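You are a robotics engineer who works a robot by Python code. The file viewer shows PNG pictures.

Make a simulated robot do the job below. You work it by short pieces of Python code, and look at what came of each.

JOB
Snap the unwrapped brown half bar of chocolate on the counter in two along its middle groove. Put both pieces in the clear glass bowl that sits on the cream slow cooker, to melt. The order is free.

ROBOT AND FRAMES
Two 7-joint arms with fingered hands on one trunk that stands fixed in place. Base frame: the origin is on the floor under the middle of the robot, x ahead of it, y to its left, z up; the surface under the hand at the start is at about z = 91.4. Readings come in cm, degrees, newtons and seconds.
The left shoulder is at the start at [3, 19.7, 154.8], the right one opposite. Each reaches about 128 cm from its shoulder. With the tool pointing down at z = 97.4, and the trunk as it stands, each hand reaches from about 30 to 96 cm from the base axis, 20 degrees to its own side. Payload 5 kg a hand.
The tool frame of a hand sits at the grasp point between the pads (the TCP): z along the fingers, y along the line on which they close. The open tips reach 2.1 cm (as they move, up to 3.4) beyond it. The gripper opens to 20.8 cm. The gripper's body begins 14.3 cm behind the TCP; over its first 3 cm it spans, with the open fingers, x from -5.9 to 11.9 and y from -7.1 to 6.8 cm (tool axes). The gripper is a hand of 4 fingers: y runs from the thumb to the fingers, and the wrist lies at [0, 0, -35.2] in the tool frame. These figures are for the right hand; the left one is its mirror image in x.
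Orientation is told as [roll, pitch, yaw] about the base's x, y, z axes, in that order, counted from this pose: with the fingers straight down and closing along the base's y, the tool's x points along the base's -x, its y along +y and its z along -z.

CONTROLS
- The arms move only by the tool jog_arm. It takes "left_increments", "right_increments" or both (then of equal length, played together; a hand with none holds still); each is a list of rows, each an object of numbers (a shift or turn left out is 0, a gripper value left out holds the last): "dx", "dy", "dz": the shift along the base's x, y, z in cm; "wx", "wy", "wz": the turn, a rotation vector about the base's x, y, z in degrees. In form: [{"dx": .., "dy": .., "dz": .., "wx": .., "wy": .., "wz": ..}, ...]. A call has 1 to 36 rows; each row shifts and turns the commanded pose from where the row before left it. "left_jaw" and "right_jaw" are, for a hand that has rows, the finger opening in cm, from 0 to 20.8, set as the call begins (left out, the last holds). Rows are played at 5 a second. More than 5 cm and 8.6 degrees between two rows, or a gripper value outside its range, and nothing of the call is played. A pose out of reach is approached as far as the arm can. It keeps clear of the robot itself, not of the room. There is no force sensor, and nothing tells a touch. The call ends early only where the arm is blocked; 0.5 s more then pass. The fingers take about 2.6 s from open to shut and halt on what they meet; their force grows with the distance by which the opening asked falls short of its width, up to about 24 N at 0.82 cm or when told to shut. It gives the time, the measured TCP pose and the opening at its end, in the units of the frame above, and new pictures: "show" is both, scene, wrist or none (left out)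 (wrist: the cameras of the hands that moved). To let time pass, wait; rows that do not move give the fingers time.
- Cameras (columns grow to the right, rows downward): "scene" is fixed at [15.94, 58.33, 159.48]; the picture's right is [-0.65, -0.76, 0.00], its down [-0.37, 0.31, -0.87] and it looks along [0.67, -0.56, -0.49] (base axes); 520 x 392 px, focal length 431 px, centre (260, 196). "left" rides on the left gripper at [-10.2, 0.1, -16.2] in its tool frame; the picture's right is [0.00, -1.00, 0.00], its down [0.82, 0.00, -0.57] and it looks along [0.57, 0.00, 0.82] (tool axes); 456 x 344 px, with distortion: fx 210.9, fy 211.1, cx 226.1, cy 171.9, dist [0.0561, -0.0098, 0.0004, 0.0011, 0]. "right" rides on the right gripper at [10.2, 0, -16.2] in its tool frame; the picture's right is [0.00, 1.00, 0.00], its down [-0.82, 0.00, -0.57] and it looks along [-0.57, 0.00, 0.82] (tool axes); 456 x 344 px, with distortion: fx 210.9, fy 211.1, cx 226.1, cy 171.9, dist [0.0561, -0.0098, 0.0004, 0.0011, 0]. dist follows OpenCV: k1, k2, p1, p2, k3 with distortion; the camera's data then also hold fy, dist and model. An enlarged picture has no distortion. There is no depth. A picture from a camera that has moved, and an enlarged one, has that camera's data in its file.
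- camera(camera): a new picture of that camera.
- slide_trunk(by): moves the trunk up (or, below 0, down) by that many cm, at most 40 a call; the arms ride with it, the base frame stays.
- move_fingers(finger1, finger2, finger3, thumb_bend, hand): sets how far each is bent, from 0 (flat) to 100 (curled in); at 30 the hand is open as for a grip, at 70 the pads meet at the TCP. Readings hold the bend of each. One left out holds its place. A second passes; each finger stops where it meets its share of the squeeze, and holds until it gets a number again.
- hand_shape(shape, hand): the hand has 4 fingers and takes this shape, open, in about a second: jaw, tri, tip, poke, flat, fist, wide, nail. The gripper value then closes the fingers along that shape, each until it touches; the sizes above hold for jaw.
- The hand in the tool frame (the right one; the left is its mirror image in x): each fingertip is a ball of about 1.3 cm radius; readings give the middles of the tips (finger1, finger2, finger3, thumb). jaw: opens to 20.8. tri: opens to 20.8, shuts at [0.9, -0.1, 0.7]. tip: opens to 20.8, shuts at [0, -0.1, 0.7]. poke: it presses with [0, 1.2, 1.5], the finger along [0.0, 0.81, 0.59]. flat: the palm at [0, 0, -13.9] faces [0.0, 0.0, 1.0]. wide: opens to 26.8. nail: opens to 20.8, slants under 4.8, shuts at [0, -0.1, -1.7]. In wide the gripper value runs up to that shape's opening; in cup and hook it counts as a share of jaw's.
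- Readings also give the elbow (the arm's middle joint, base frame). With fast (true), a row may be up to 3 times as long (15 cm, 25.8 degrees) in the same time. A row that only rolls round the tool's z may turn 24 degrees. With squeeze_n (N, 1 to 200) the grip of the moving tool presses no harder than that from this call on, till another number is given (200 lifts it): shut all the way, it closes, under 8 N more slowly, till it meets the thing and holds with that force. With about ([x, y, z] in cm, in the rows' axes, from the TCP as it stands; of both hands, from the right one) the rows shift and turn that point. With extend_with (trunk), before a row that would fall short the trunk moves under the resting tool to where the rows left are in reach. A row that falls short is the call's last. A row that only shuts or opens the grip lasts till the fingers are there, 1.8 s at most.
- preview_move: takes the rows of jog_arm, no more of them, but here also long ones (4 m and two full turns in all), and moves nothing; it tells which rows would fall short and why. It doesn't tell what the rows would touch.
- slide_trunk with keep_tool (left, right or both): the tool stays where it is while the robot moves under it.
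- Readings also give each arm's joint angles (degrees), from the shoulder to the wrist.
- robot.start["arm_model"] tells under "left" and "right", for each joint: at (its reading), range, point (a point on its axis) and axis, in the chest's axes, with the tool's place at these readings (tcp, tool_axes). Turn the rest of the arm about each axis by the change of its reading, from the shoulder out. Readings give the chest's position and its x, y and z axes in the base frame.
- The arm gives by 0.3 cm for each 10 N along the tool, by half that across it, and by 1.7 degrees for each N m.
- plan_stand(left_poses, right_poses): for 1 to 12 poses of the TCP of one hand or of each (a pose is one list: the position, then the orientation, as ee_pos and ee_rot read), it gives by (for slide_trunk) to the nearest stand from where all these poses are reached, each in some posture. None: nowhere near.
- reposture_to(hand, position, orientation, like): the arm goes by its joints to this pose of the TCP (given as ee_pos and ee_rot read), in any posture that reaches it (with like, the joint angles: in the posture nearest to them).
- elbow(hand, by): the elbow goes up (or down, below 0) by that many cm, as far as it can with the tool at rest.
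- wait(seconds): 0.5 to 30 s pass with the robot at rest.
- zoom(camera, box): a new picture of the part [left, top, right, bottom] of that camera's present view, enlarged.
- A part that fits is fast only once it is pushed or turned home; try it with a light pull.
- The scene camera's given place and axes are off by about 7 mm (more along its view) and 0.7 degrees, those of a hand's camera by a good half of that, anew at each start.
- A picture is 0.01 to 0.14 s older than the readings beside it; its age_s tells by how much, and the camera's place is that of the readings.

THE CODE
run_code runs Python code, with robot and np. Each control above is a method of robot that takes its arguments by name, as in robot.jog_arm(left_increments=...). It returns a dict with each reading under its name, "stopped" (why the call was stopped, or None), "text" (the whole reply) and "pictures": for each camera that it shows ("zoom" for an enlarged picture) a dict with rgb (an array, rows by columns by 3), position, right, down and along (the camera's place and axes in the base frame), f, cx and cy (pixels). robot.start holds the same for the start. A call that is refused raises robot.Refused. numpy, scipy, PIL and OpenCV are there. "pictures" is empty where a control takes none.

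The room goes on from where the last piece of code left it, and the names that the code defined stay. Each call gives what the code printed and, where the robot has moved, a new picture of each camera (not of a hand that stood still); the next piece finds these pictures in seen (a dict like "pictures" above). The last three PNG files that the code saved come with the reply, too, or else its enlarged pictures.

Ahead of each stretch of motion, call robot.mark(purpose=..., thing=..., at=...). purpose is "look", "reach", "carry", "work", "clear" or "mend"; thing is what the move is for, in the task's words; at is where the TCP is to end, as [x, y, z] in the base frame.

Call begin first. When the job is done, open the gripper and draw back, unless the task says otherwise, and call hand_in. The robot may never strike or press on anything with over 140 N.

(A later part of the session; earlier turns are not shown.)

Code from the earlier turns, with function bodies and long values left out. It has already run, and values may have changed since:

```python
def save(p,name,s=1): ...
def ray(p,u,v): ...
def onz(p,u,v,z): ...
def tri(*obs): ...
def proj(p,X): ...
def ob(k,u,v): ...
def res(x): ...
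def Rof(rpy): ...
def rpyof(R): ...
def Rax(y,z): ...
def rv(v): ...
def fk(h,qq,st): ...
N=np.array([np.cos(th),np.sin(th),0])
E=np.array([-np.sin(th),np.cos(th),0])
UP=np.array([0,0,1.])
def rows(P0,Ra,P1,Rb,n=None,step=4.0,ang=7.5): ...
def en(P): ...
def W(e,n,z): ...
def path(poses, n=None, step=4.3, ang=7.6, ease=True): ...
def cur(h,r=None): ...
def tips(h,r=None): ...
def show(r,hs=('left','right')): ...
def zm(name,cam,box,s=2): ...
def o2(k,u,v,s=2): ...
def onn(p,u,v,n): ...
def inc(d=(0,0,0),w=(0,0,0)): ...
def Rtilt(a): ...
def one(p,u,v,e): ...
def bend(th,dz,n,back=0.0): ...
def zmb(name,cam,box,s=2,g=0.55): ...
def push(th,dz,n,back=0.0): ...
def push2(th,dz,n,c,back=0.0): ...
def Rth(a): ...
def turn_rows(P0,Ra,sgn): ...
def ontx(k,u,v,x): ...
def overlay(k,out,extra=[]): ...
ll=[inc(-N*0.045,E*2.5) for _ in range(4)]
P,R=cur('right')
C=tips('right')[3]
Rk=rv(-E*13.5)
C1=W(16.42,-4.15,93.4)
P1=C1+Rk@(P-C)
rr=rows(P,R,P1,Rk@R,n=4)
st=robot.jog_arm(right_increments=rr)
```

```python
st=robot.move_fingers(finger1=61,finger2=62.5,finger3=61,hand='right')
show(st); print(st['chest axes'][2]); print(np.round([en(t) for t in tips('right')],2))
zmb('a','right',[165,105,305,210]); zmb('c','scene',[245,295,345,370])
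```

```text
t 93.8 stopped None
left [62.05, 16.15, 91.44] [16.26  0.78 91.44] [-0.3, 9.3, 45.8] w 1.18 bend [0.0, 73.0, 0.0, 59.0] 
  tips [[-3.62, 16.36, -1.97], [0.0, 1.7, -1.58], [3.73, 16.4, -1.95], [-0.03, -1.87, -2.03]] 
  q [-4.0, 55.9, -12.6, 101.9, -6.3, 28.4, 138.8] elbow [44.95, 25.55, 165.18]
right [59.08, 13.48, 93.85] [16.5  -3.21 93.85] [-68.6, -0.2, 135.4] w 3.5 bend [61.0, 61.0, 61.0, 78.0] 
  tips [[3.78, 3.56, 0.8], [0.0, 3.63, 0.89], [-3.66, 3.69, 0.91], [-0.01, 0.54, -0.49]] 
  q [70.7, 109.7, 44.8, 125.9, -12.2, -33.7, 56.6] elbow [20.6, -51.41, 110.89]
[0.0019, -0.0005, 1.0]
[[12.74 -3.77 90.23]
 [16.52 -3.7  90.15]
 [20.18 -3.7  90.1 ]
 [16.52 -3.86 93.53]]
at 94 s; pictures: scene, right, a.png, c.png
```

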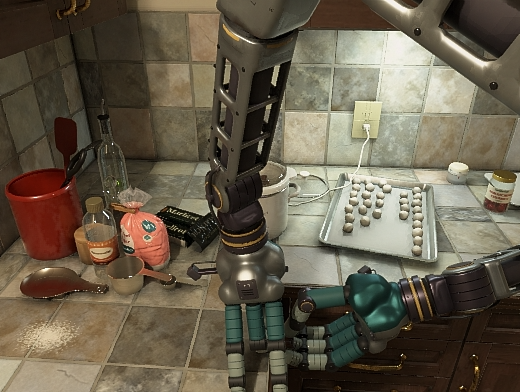

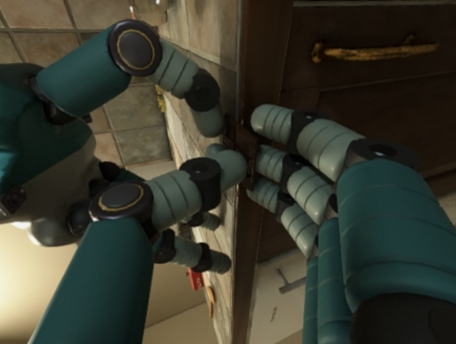

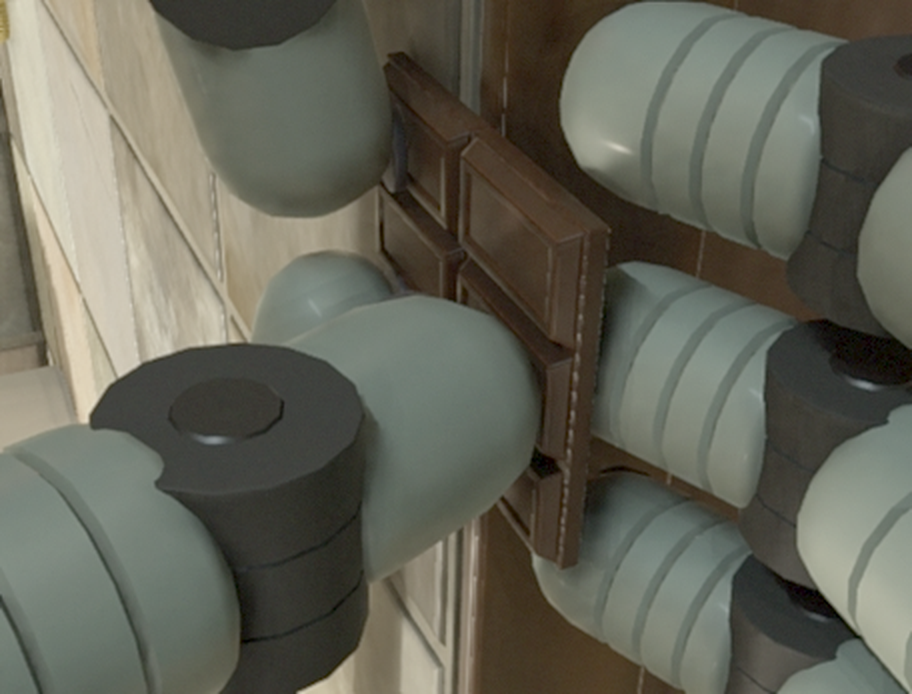

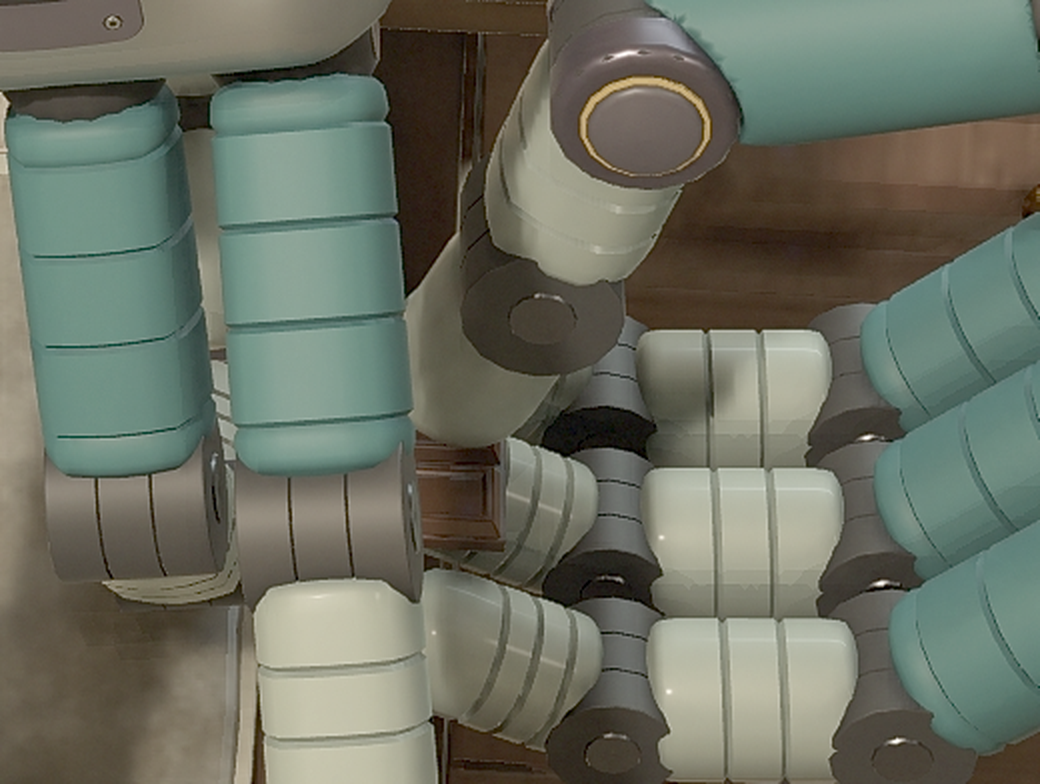

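```python
zR_cmd=P1[2]; zL_cmd=90.28
robot.mark(purpose='work',thing='half bar of chocolate',at=[float(x) for x in P1-UP*2])
ll=[inc(-UP*0.45-N*0.04),inc(-UP*0.45-N*0.04)]+[inc(np.zeros(3))]*4
rr=[inc(np.zeros(3))]+[inc(-UP*0.32)]*5
st=robot.jog_arm(left_increments=ll,right_increments=rr); zR_cmd-=1.6; zL_cmd-=0.9
def rep():
    show(st); print('chest',st['chest axes'][2],'defl R',round(st['right_ee_pos'][2]-zR_cmd,2),'L',round(st['left_ee_pos'][2]-zL_cmd,2)); print(np.round([en(t) for t in tips('right')],2)); print(np.round([en(t) for t in tips('left')[[1,3]]],2))
    zmb('a','right',[165,105,305,210]); zmb('b','left',[155,135,295,240]); zmb('c','scene',[245,295,345,370])
rep()
```

```text
t 95.5 stopped None
left [62.07, 16.03, 91.4] [16.16  0.71 91.4 ] [-0.4, 9.0, 45.5] w 1.39 bend [0.0, 73.0, 0.0, 59.0] 
  tips [[-3.62, 16.36, -1.97], [-0.01, 1.83, -1.72], [3.73, 16.4, -1.95], [0.01, -1.98, -2.03]] 
  q [-4.1, 56.2, -12.8, 101.7, -6.2, 28.1, 138.8] elbow [45.27, 25.81, 165.53]
right [59.03, 13.43, 93.27] [16.5  -3.28 93.27] [-69.0, -0.1, 135.4] w 3.64 bend [61.0, 62.0, 61.0, 77.0] 
  tips [[3.78, 3.56, 0.8], [-0.02, 3.45, 0.88], [-3.66, 3.69, 0.91], [0.08, 0.21, -0.24]] 
  q [71.2, 110.4, 44.4, 124.7, -13.1, -32.4, 56.6] elbow [20.24, -51.03, 110.46]
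chest [-0.0001, -0.001, 1.0] defl R 1.03 L 2.02
[[12.73 -3.81 89.65]
 [16.53 -3.69 89.73]
 [20.17 -3.74 89.51]
 [16.43 -3.58 93.16]]
[[18.    0.98 93.08]
 [14.19  1.02 93.42]]
at 95 s; pictures: scene, right, a.png, b.png, c.png
```

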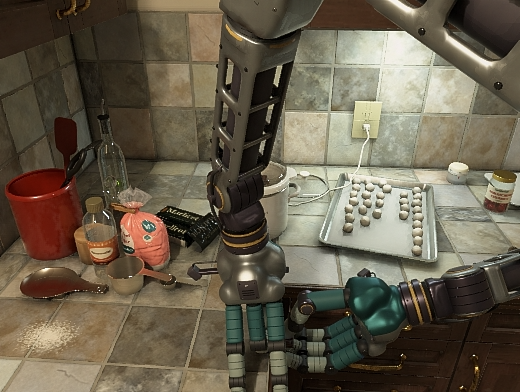

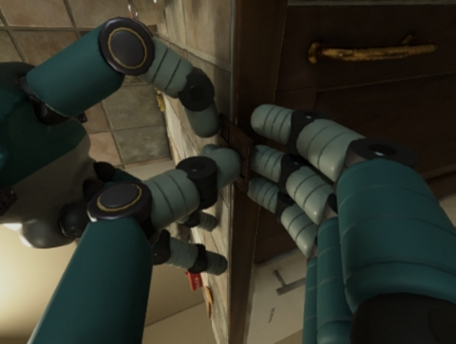

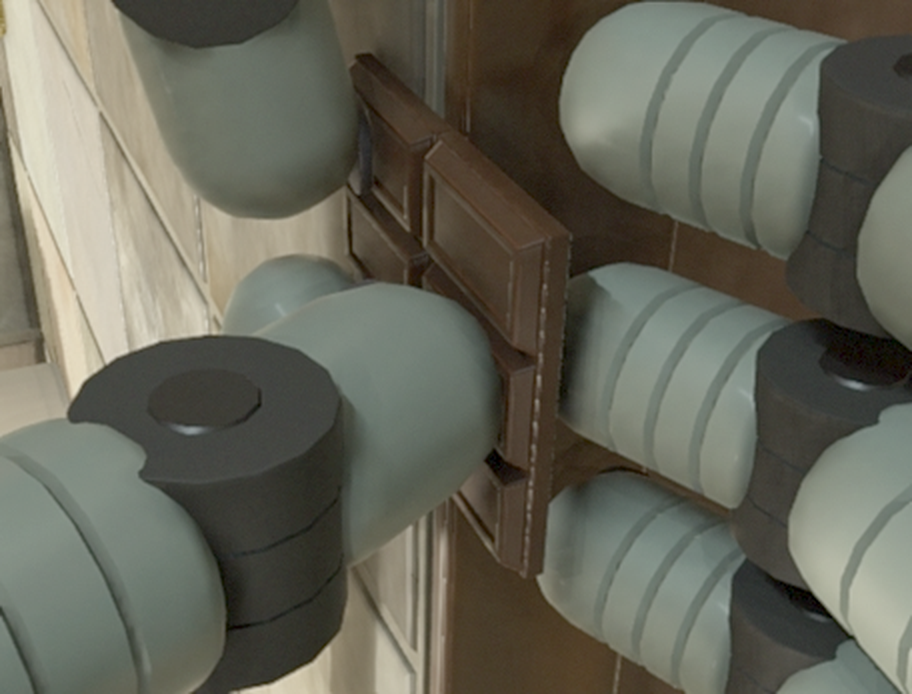

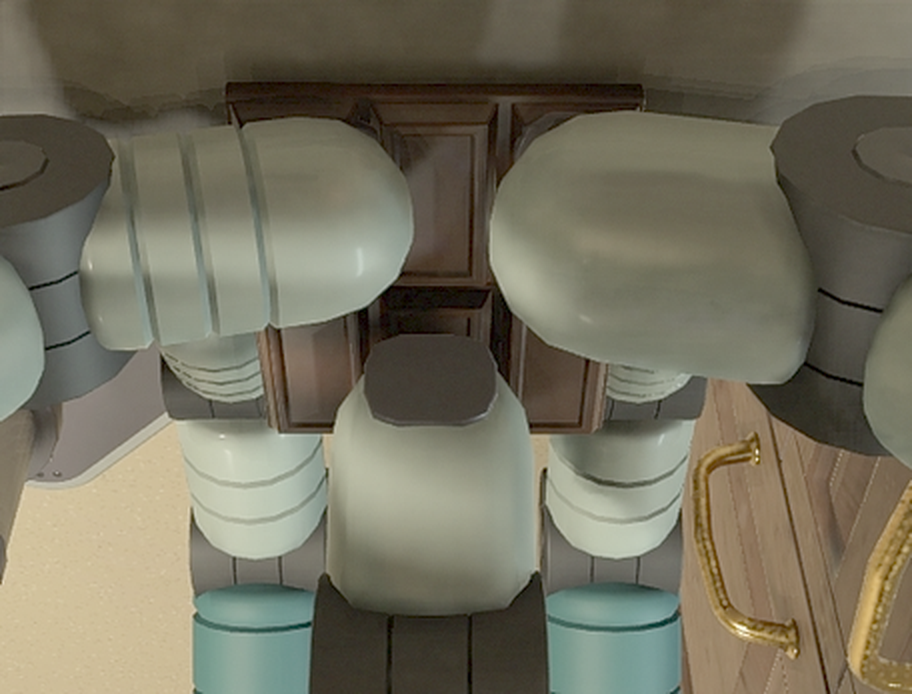

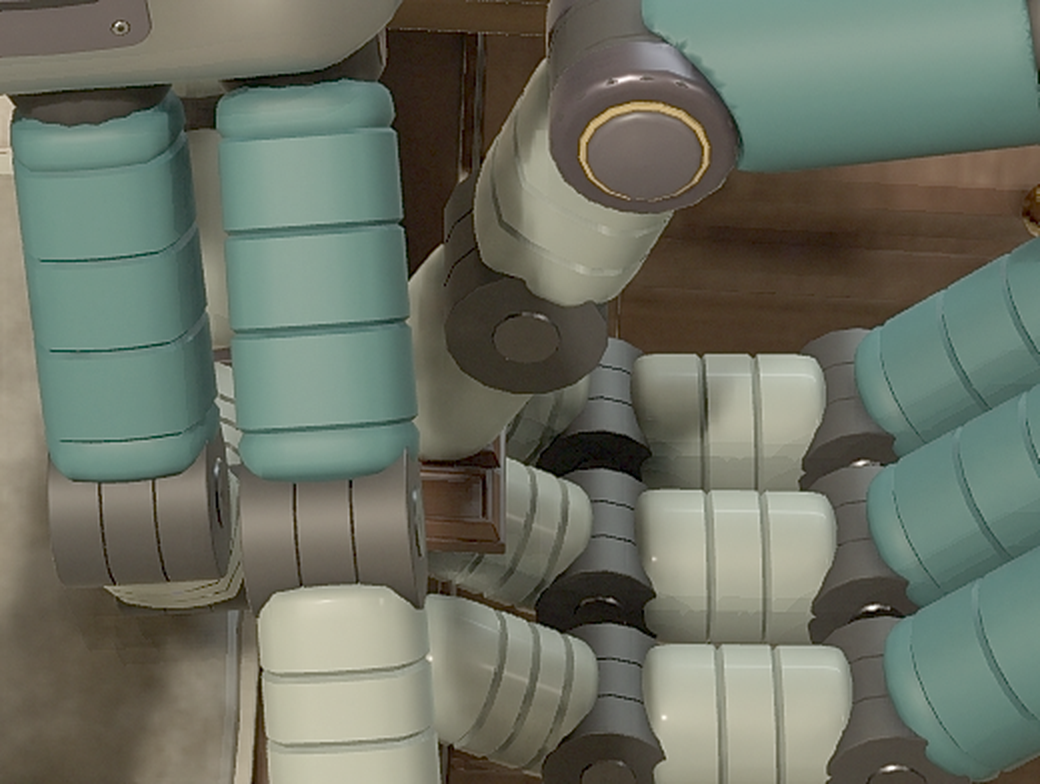

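```python
robot.mark(purpose='mend',thing='half bar of chocolate',at=[float(x) for x in W(16.1,-8.3,89.8)])
st=robot.move_fingers(thumb_bend=68,hand='right')
rep()
def Rcage(g):
    z=N*np.cos(np.radians(g))+UP*np.sin(np.radians(g)); return Rax(-E,z)
print(np.round(Rcage(3),3))
```

```text
t 96.8 stopped None
left [62.04, 16.07, 91.42] [16.21  0.71 91.42] [-0.3, 8.9, 45.7] w 1.32 bend [0.0, 73.0, 0.0, 59.0] 
  tips [[-3.62, 16.36, -1.97], [0.06, 1.61, -1.67], [3.73, 16.4, -1.95], [0.01, -1.98, -2.03]] 
  q [-4.3, 56.1, -12.9, 101.9, -6.3, 28.1, 138.9] elbow [45.24, 25.63, 165.73]
right [59.08, 13.38, 92.34] [16.43 -3.28 92.34] [-68.6, -0.1, 135.4] w 5.33 bend [61.0, 62.0, 61.0, 68.0] 
  tips [[3.78, 3.56, 0.8], [-0.02, 3.45, 0.88], [-3.66, 3.69, 0.91], [0.0, -2.23, 0.58]] 
  q [71.4, 110.7, 44.1, 124.1, -13.4, -32.2, 56.6] elbow [20.04, -50.85, 110.45]
chest [0.0007, -0.0006, 1.0] defl R 0.1 L 2.04
[[12.66 -3.84 88.73]
 [16.46 -3.72 88.81]
 [20.1  -3.77 88.58]
 [16.43 -1.93 94.2 ]]
[[17.83  0.91 93.07]
 [14.24  1.03 93.44]]
[[-0.04  0.71  0.7 ]
 [-0.04 -0.7   0.71]
 [ 1.   -0.    0.05]]
at 97 s; pictures: scene, right, a.png, b.png, c.png
```

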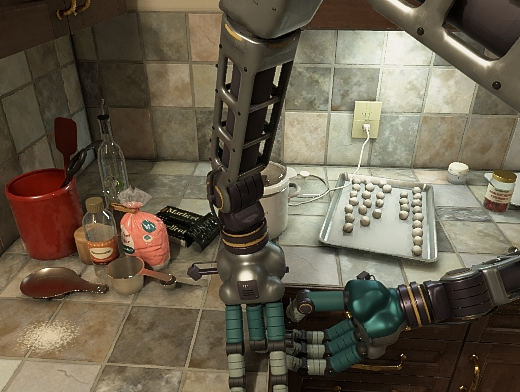

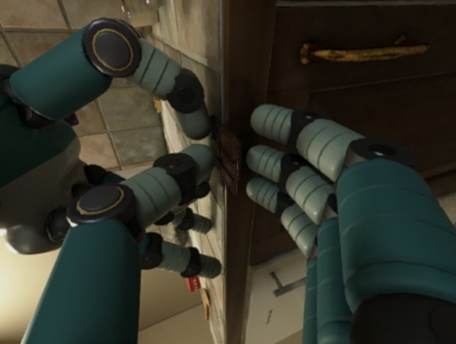

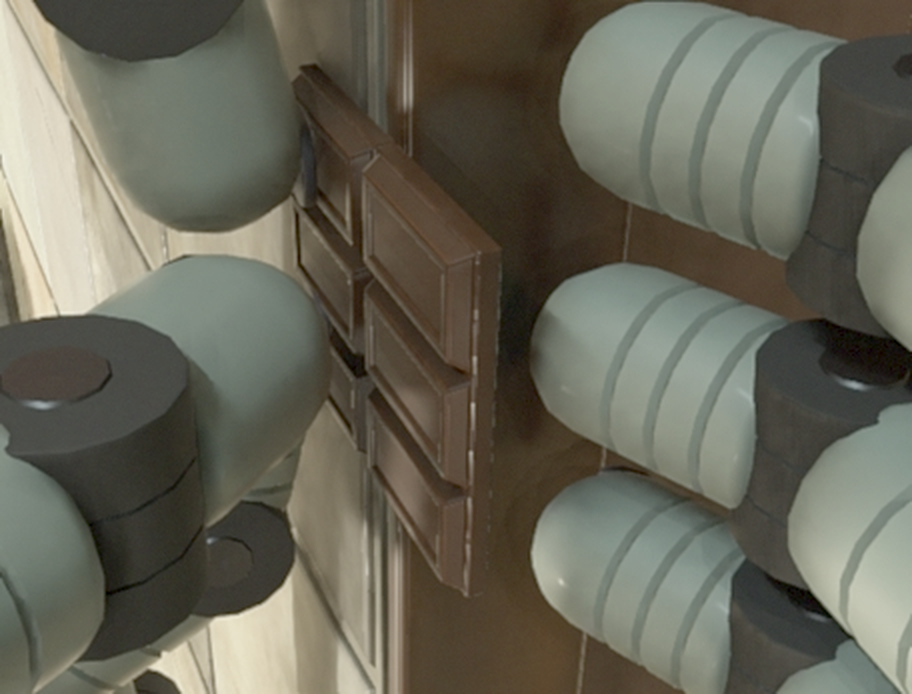

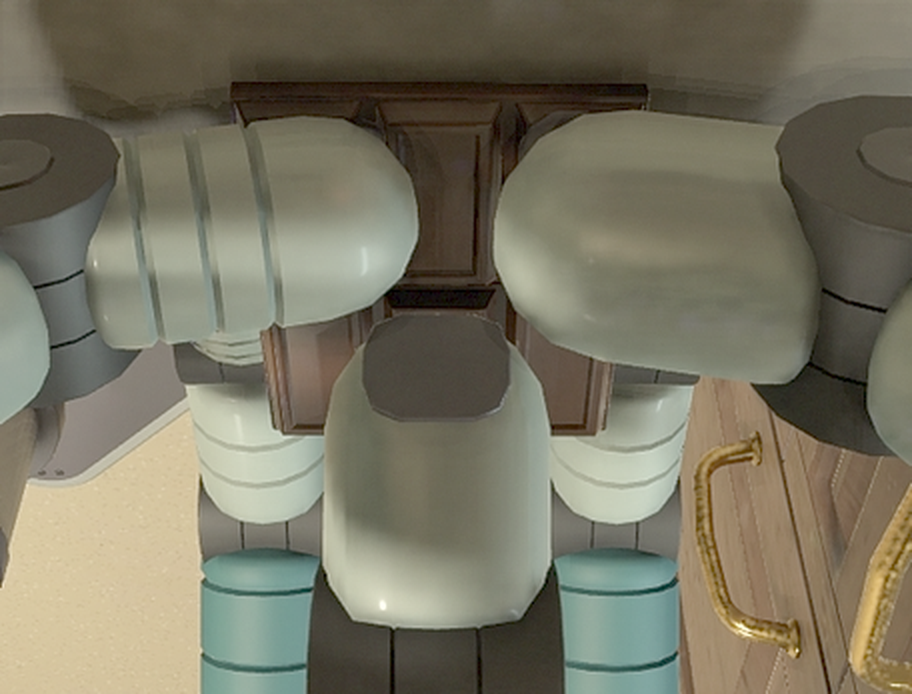

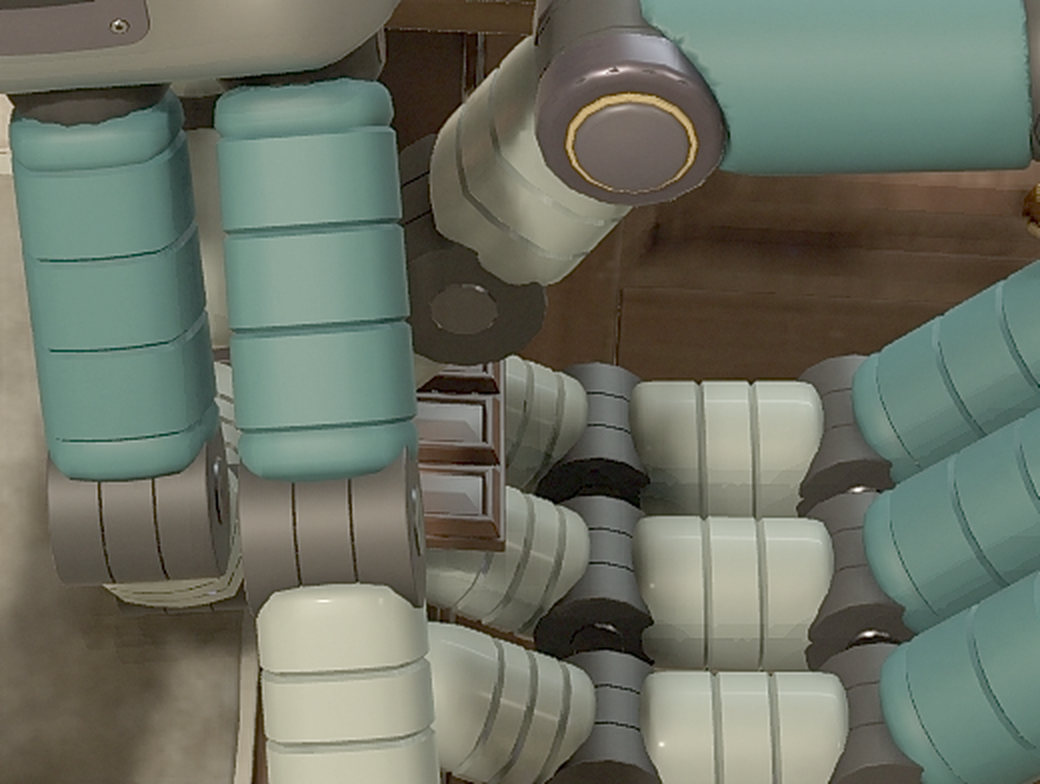

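```python
P0,Ra=cur('right')
PS=W(16.0,-8.3,89.78)
rr=[inc(-N*1.2),inc(-N*2.0),inc(-N*1.5)]
Pm=P0-N*4.7
# pitch and shift spread over a pure roll
Rl=Rax(-UP,Rcage(3)[:,2])
n=6; w=[0.10,0.19,0.22,0.22,0.18,0.09]; s=np.r_[0,np.cumsum(w)]
rr+=path([(Pm,Ra),(PS,Rcage(3))],n=14,ease=True)
ll=[inc(UP*0.45+N*0.04),inc(UP*0.45+N*0.04)]+[inc(np.zeros(3)) for _ in range(len(rr)-2)]
print(max(np.linalg.norm([r['wx'],r['wy'],r['wz']]) for r in rr))
print(robot.preview_move(right_increments=rr)['text'][:600])
st=robot.jog_arm(left_increments=ll,right_increments=rr); zL_cmd+=0.9; zR_cmd=89.78
st=robot.move_fingers(finger1=76,finger2=69.5,finger3=74,hand='right')
show(st); print(st['chest axes'][2]); print(np.round([en(t) for t in tips('right')],2))
zmb('a','right',[155,95,305,208]); zmb('b','left',[155,135,295,240]); zmb('c','scene',[245,290,365,380])
```

```text
7.596050162440353
every row is in reach
right fingertips at the last pose, as now bent (base frame): [[58.9, 7.6, 93.5], [58.9, 7.8, 89.8], [59.4, 7.8, 86.1], [54.8, 11.6, 89.8]]
t 102.2 stopped None
left [61.96, 16.14, 91.68] [16.31  0.71 91.68] [-0.2, 9.3, 45.7] w 1.3 bend [0.0, 72.0, 0.0, 59.0] 
  tips [[-3.62, 16.36, -1.97], [-0.01, 1.89, -1.5], [3.73, 16.4, -1.95], [0.03, -2.11, -1.9]] 
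  q [-4.2, 55.8, -12.8, 101.9, -6.1, 28.6, 138.6] elbow [44.74, 25.63, 165.62]
right [55.91, 9.66, 89.75] [16.09 -8.15 89.75] [-180.0, 86.8, 45.6] w 2.9 bend [74.0, 69.0, 73.0, 68.0] 
  tips [[3.72, 0.24, -0.13], [0.01, 1.64, 0.91], [-3.69, 0.47, 0.17], [-0.04, -2.18, 0.47]] 
  q [67.6, 107.3, 25.2, 107.2, -97.4, -44.8, 46.3] elbow [21.64, -51.42, 112.12]
[0.0019, -0.0006, 1.0]
[[15.85 -8.49 93.46]
 [14.45 -7.24 89.81]
 [15.62 -7.78 86.08]
 [18.27 -7.69 89.74]]
at 102 s; pictures: scene, right, a.png, b.png, c.png
```

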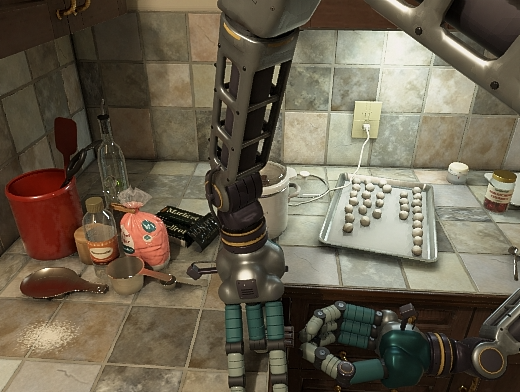

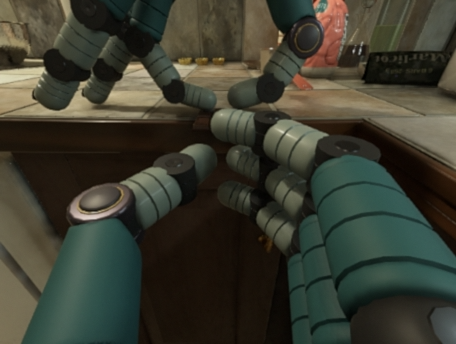

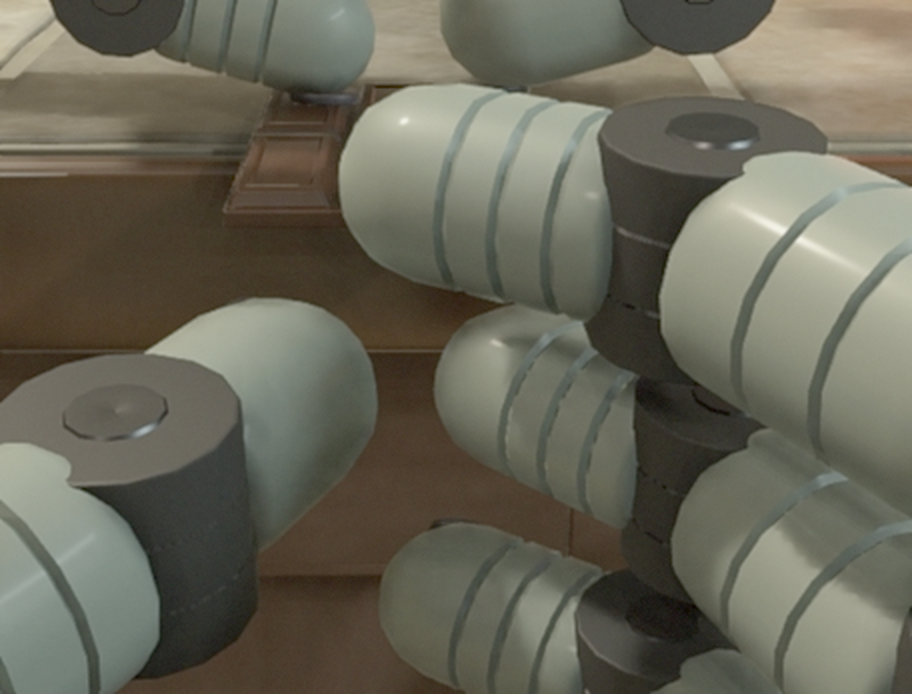

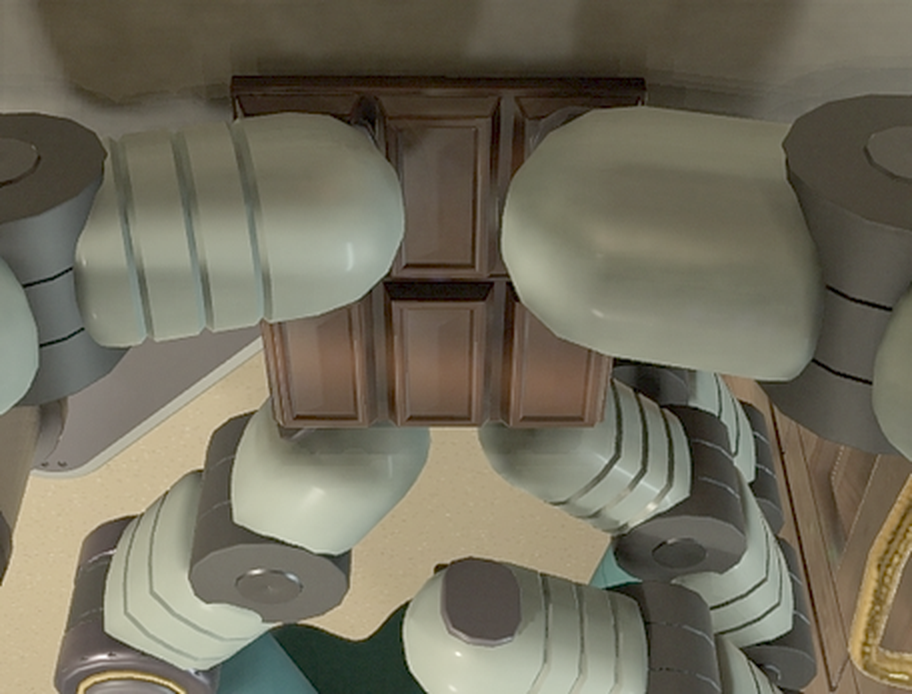

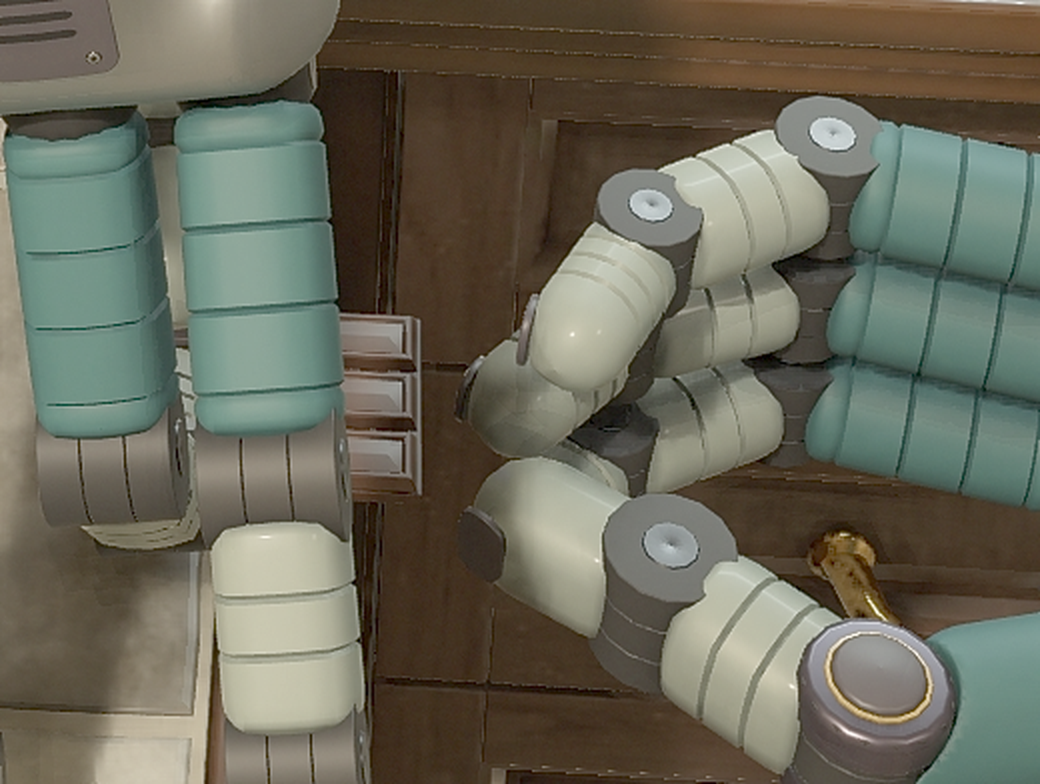

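```python
robot.mark(purpose='reach',thing='half bar of chocolate',at=[float(x) for x in W(16.1,-4.05,89.75)])
st=robot.jog_arm(right_increments=[inc(N*0.7),inc(N*1.3),inc(N*1.0)])
show(st); print(st['chest axes'][2]); print(np.round([en(t) for t in tips('right')],2))
zmb('a','right',[165,95,295,193]); zmb('b','left',[155,135,295,240]); zmb('c','scene',[255,300,345,368])
```

```text
t 103.3 stopped None
left [61.98, 16.13, 91.7] [16.29  0.71 91.7 ] [-0.2, 9.3, 45.7] w 1.26 bend [0.0, 72.0, 0.0, 59.0] 
  tips [[-3.62, 16.36, -1.97], [-0.01, 1.89, -1.5], [3.73, 16.4, -1.95], [0.03, -2.11, -1.9]] 
  q [-4.3, 55.8, -12.9, 101.9, -6.1, 28.7, 138.7] elbow [44.74, 25.63, 165.62]
right [58.02, 11.77, 89.87] [16.06 -5.17 89.87] [-179.9, 86.6, 45.8] w 2.67 bend [76.0, 69.0, 74.0, 68.0] 
  tips [[3.69, -0.45, -0.36], [0.01, 1.64, 0.91], [-3.74, 0.13, 0.12], [-0.04, -2.18, 0.47]] 
  q [65.2, 109.2, 27.4, 105.2, -95.4, -43.6, 45.5] elbow [23.01, -49.76, 111.26]
[0.002, -0.0006, 1.0]
[[16.51 -5.75 93.53]
 [14.42 -4.26 89.93]
 [15.93 -4.83 86.14]
 [18.24 -4.71 89.86]]
at 103 s; pictures: scene, right, a.png, b.png, c.png
```

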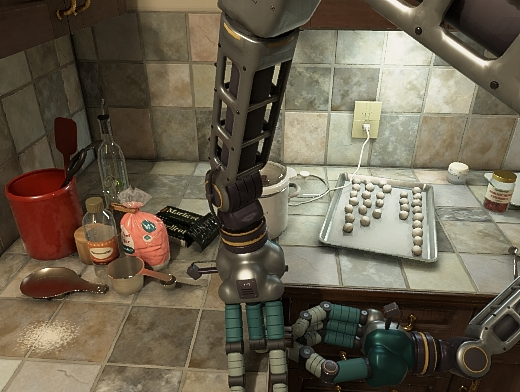

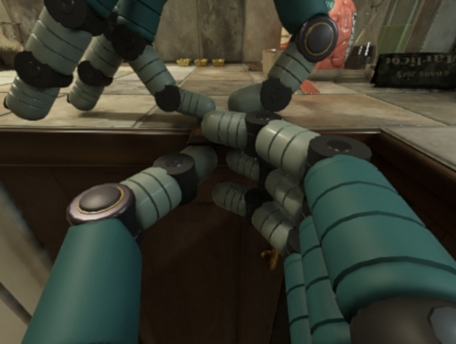

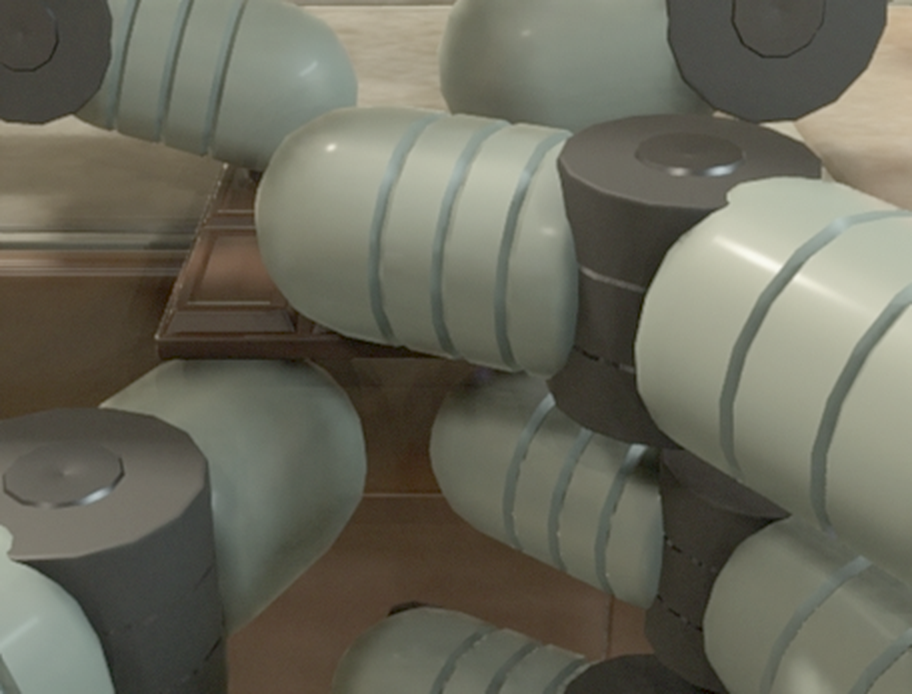

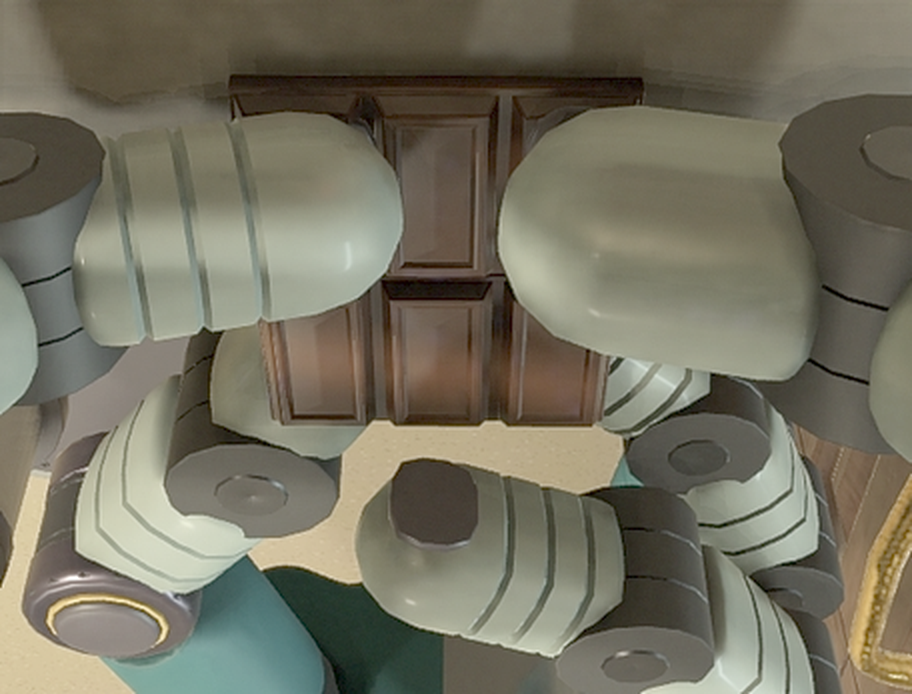

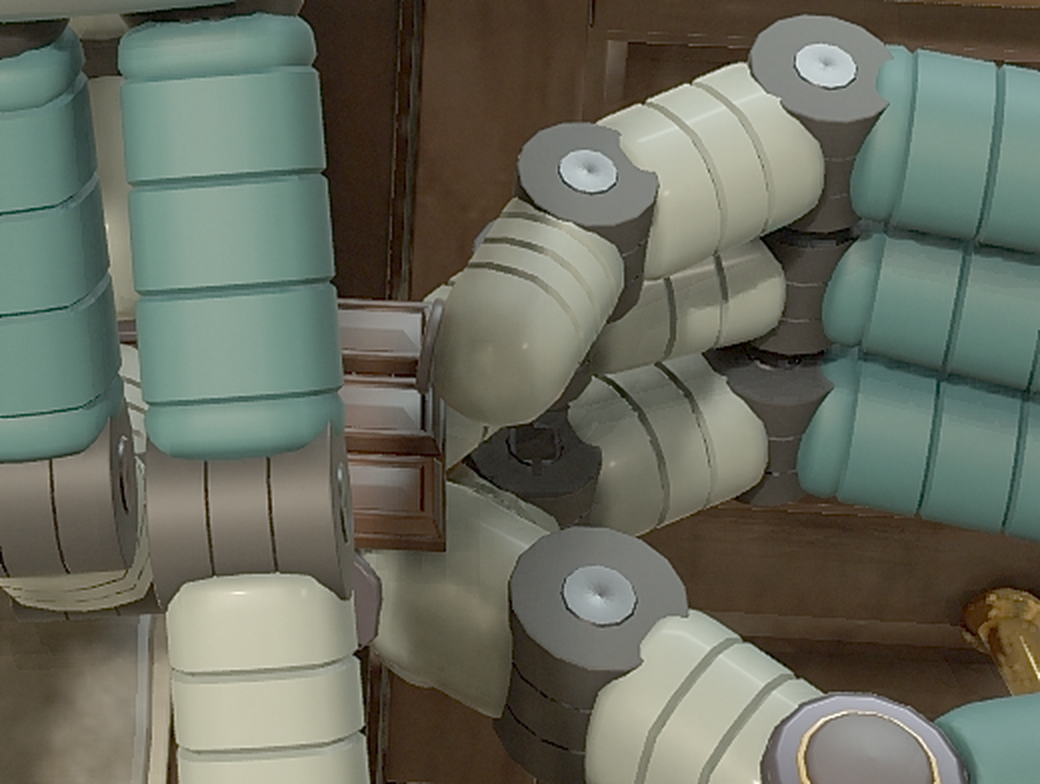

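```python
st=robot.move_fingers(finger1=73.5,hand='right')
P,R=cur('right');T=tips('right');C=(T[1]+T[3])/2
Rk=rv(-UP*3.5)@rv(-E*4.6);C1=C+N*1.5+E*0.15-UP*0.08
P1=C1+Rk@(P-C)
st=robot.jog_arm(right_increments=rows(P,R,P1,Rk@R,n=3)); zR_cmd=P1[2]
show(st); print(st['chest axes'][2],zR_cmd); print(np.round([en(t) for t in tips('right')],2))
zmb('a','right',[165,95,295,193]); zmb('b','left',[155,135,295,240]); zmb('c','scene',[255,300,345,368])
```

```text
t 105.7 stopped None
left [62.0, 16.1, 91.68] [16.26  0.71 91.68] [-0.2, 9.3, 45.7] w 1.11 bend [0.0, 73.0, 0.0, 59.0] 
  tips [[-3.62, 16.36, -1.97], [-0.04, 1.67, -1.61], [3.73, 16.4, -1.95], [-0.03, -2.05, -1.95]] 
  q [-4.3, 55.9, -12.9, 101.8, -6.1, 28.6, 138.7] elbow [45.03, 25.98, 165.4]
right [58.99, 12.97, 89.7] [16.21 -3.63 89.7 ] [-180.0, 82.1, 42.3] w 2.92 bend [73.0, 69.0, 74.0, 68.0] 
  tips [[3.75, 0.43, 0.23], [0.01, 1.64, 0.91], [-3.74, 0.13, 0.12], [-0.04, -2.18, 0.47]] 
  q [62.6, 113.2, 26.1, 100.2, -96.6, -51.6, 46.1] elbow [24.01, -46.75, 109.33]
[0.002, -0.0005, 1.0] 89.73480298322553
[[15.8  -3.95 93.45]
 [14.52 -2.83 89.83]
 [16.05 -3.01 86.01]
 [18.36 -3.04 89.72]]
at 106 s; pictures: scene, right, a.png, b.png, c.png
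```

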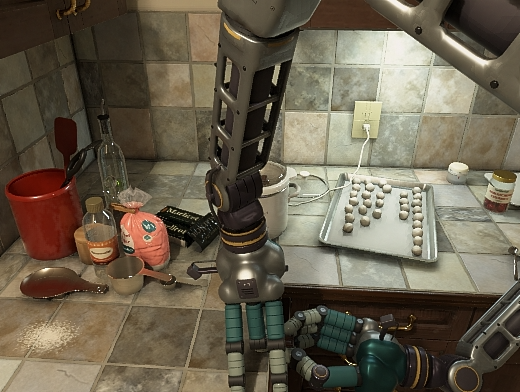

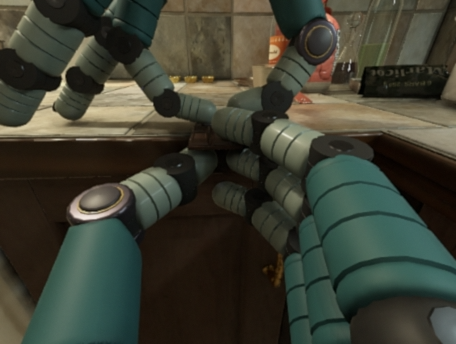

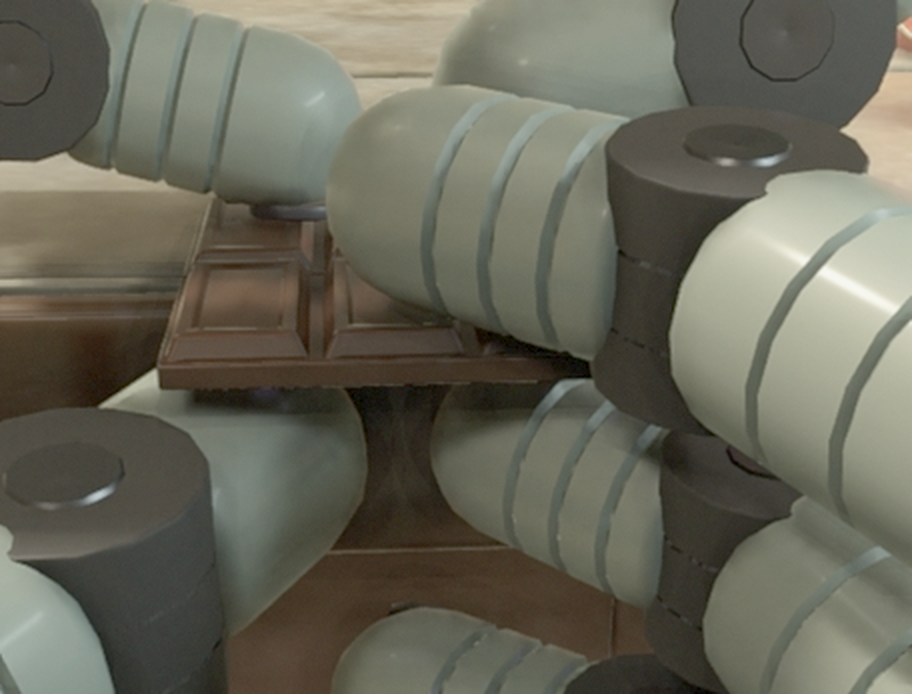

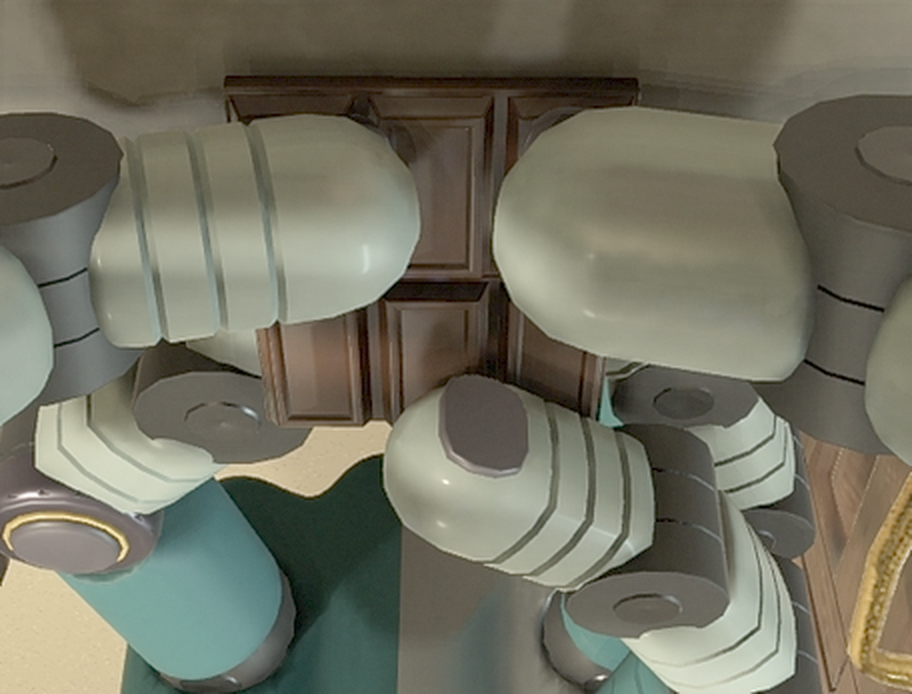

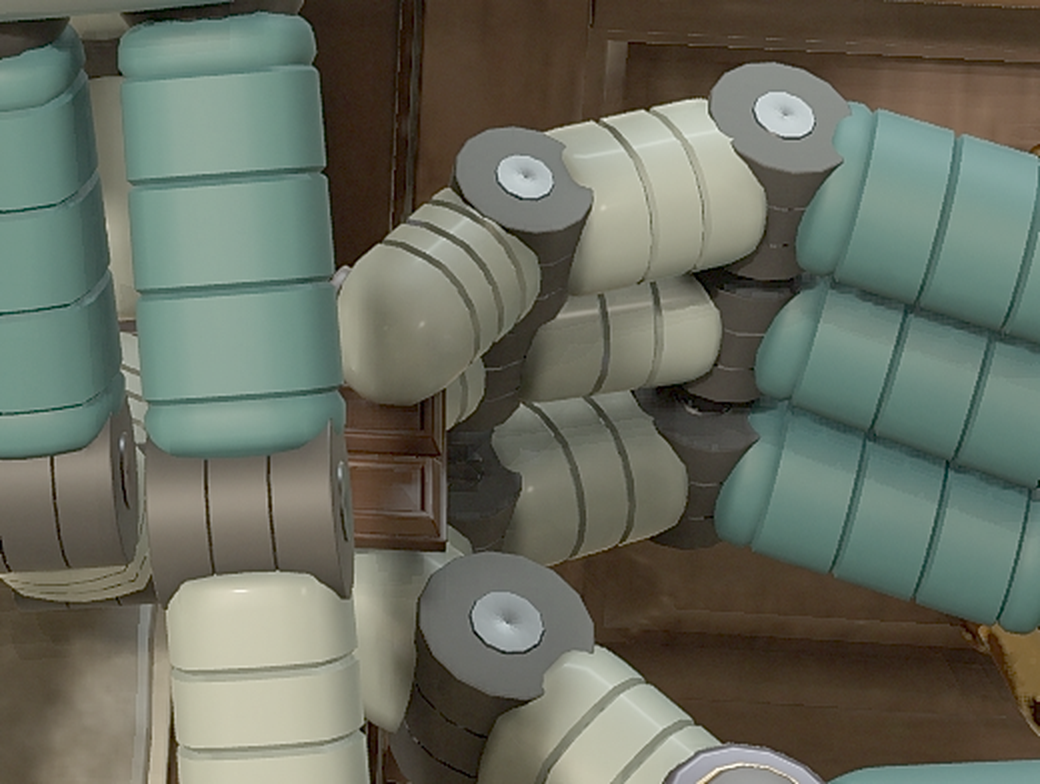

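```python
robot.mark(purpose='work',thing='half bar of chocolate',at=[float(x) for x in P1-UP*2.5])
z3=inc(np.zeros(3))
ll=[inc(-UP*0.5-N*0.04),inc(-UP*0.5-N*0.04)]+[z3]*5
rr=[z3]+[inc(-UP*0.33)]*6
st=robot.jog_arm(left_increments=ll,right_increments=rr); zR_cmd-=1.98; zL_cmd-=1.0
def rep():
    show(st); print('chest',st['chest axes'][2],'defl R',round(st['right_ee_pos'][2]-zR_cmd,2),'L',round(st['left_ee_pos'][2]-zL_cmd,2)); print(np.round([en(t) for t in tips('right')],2)); print(np.round([en(t) for t in tips('left')[[1,3]]],2))
    zmb('a','right',[165,95,295,193]); zmb('b','left',[155,135,295,240]); zmb('c','scene',[255,300,345,368])
rep()
```

```text
t 107.8 stopped None
left [62.08, 16.0, 91.53] [16.13  0.69 91.53] [-0.1, 8.8, 45.7] w 1.22 bend [0.0, 73.0, 0.0, 59.0] 
  tips [[-3.62, 16.36, -1.97], [-0.02, 1.7, -1.67], [3.73, 16.4, -1.95], [0.02, -2.07, -2.0]] 
  q [-4.6, 56.5, -13.2, 101.3, -6.0, 28.5, 138.9] elbow [45.05, 25.26, 165.24]
right [58.89, 12.9, 89.08] [16.23 -3.75 89.08] [173.2, 81.3, 35.2] w 3.02 bend [73.0, 69.0, 74.0, 67.0] 
  tips [[3.73, 0.36, 0.45], [0.01, 1.64, 0.91], [-3.74, 0.13, 0.12], [0.05, -2.21, 0.66]] 
  q [59.0, 112.6, 24.2, 98.2, -94.8, -56.0, 46.2] elbow [26.5, -45.75, 109.88]
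chest [-0.0012, -0.0014, 1.0] defl R 1.33 L 2.25
[[15.95 -3.89 92.84]
 [14.54 -2.96 89.26]
 [16.   -3.09 85.4 ]
 [18.4  -2.97 89.19]]
[[17.83  0.96 93.17]
 [14.07  0.99 93.51]]
at 108 s; pictures: scene, right, a.png, b.png, c.png
```

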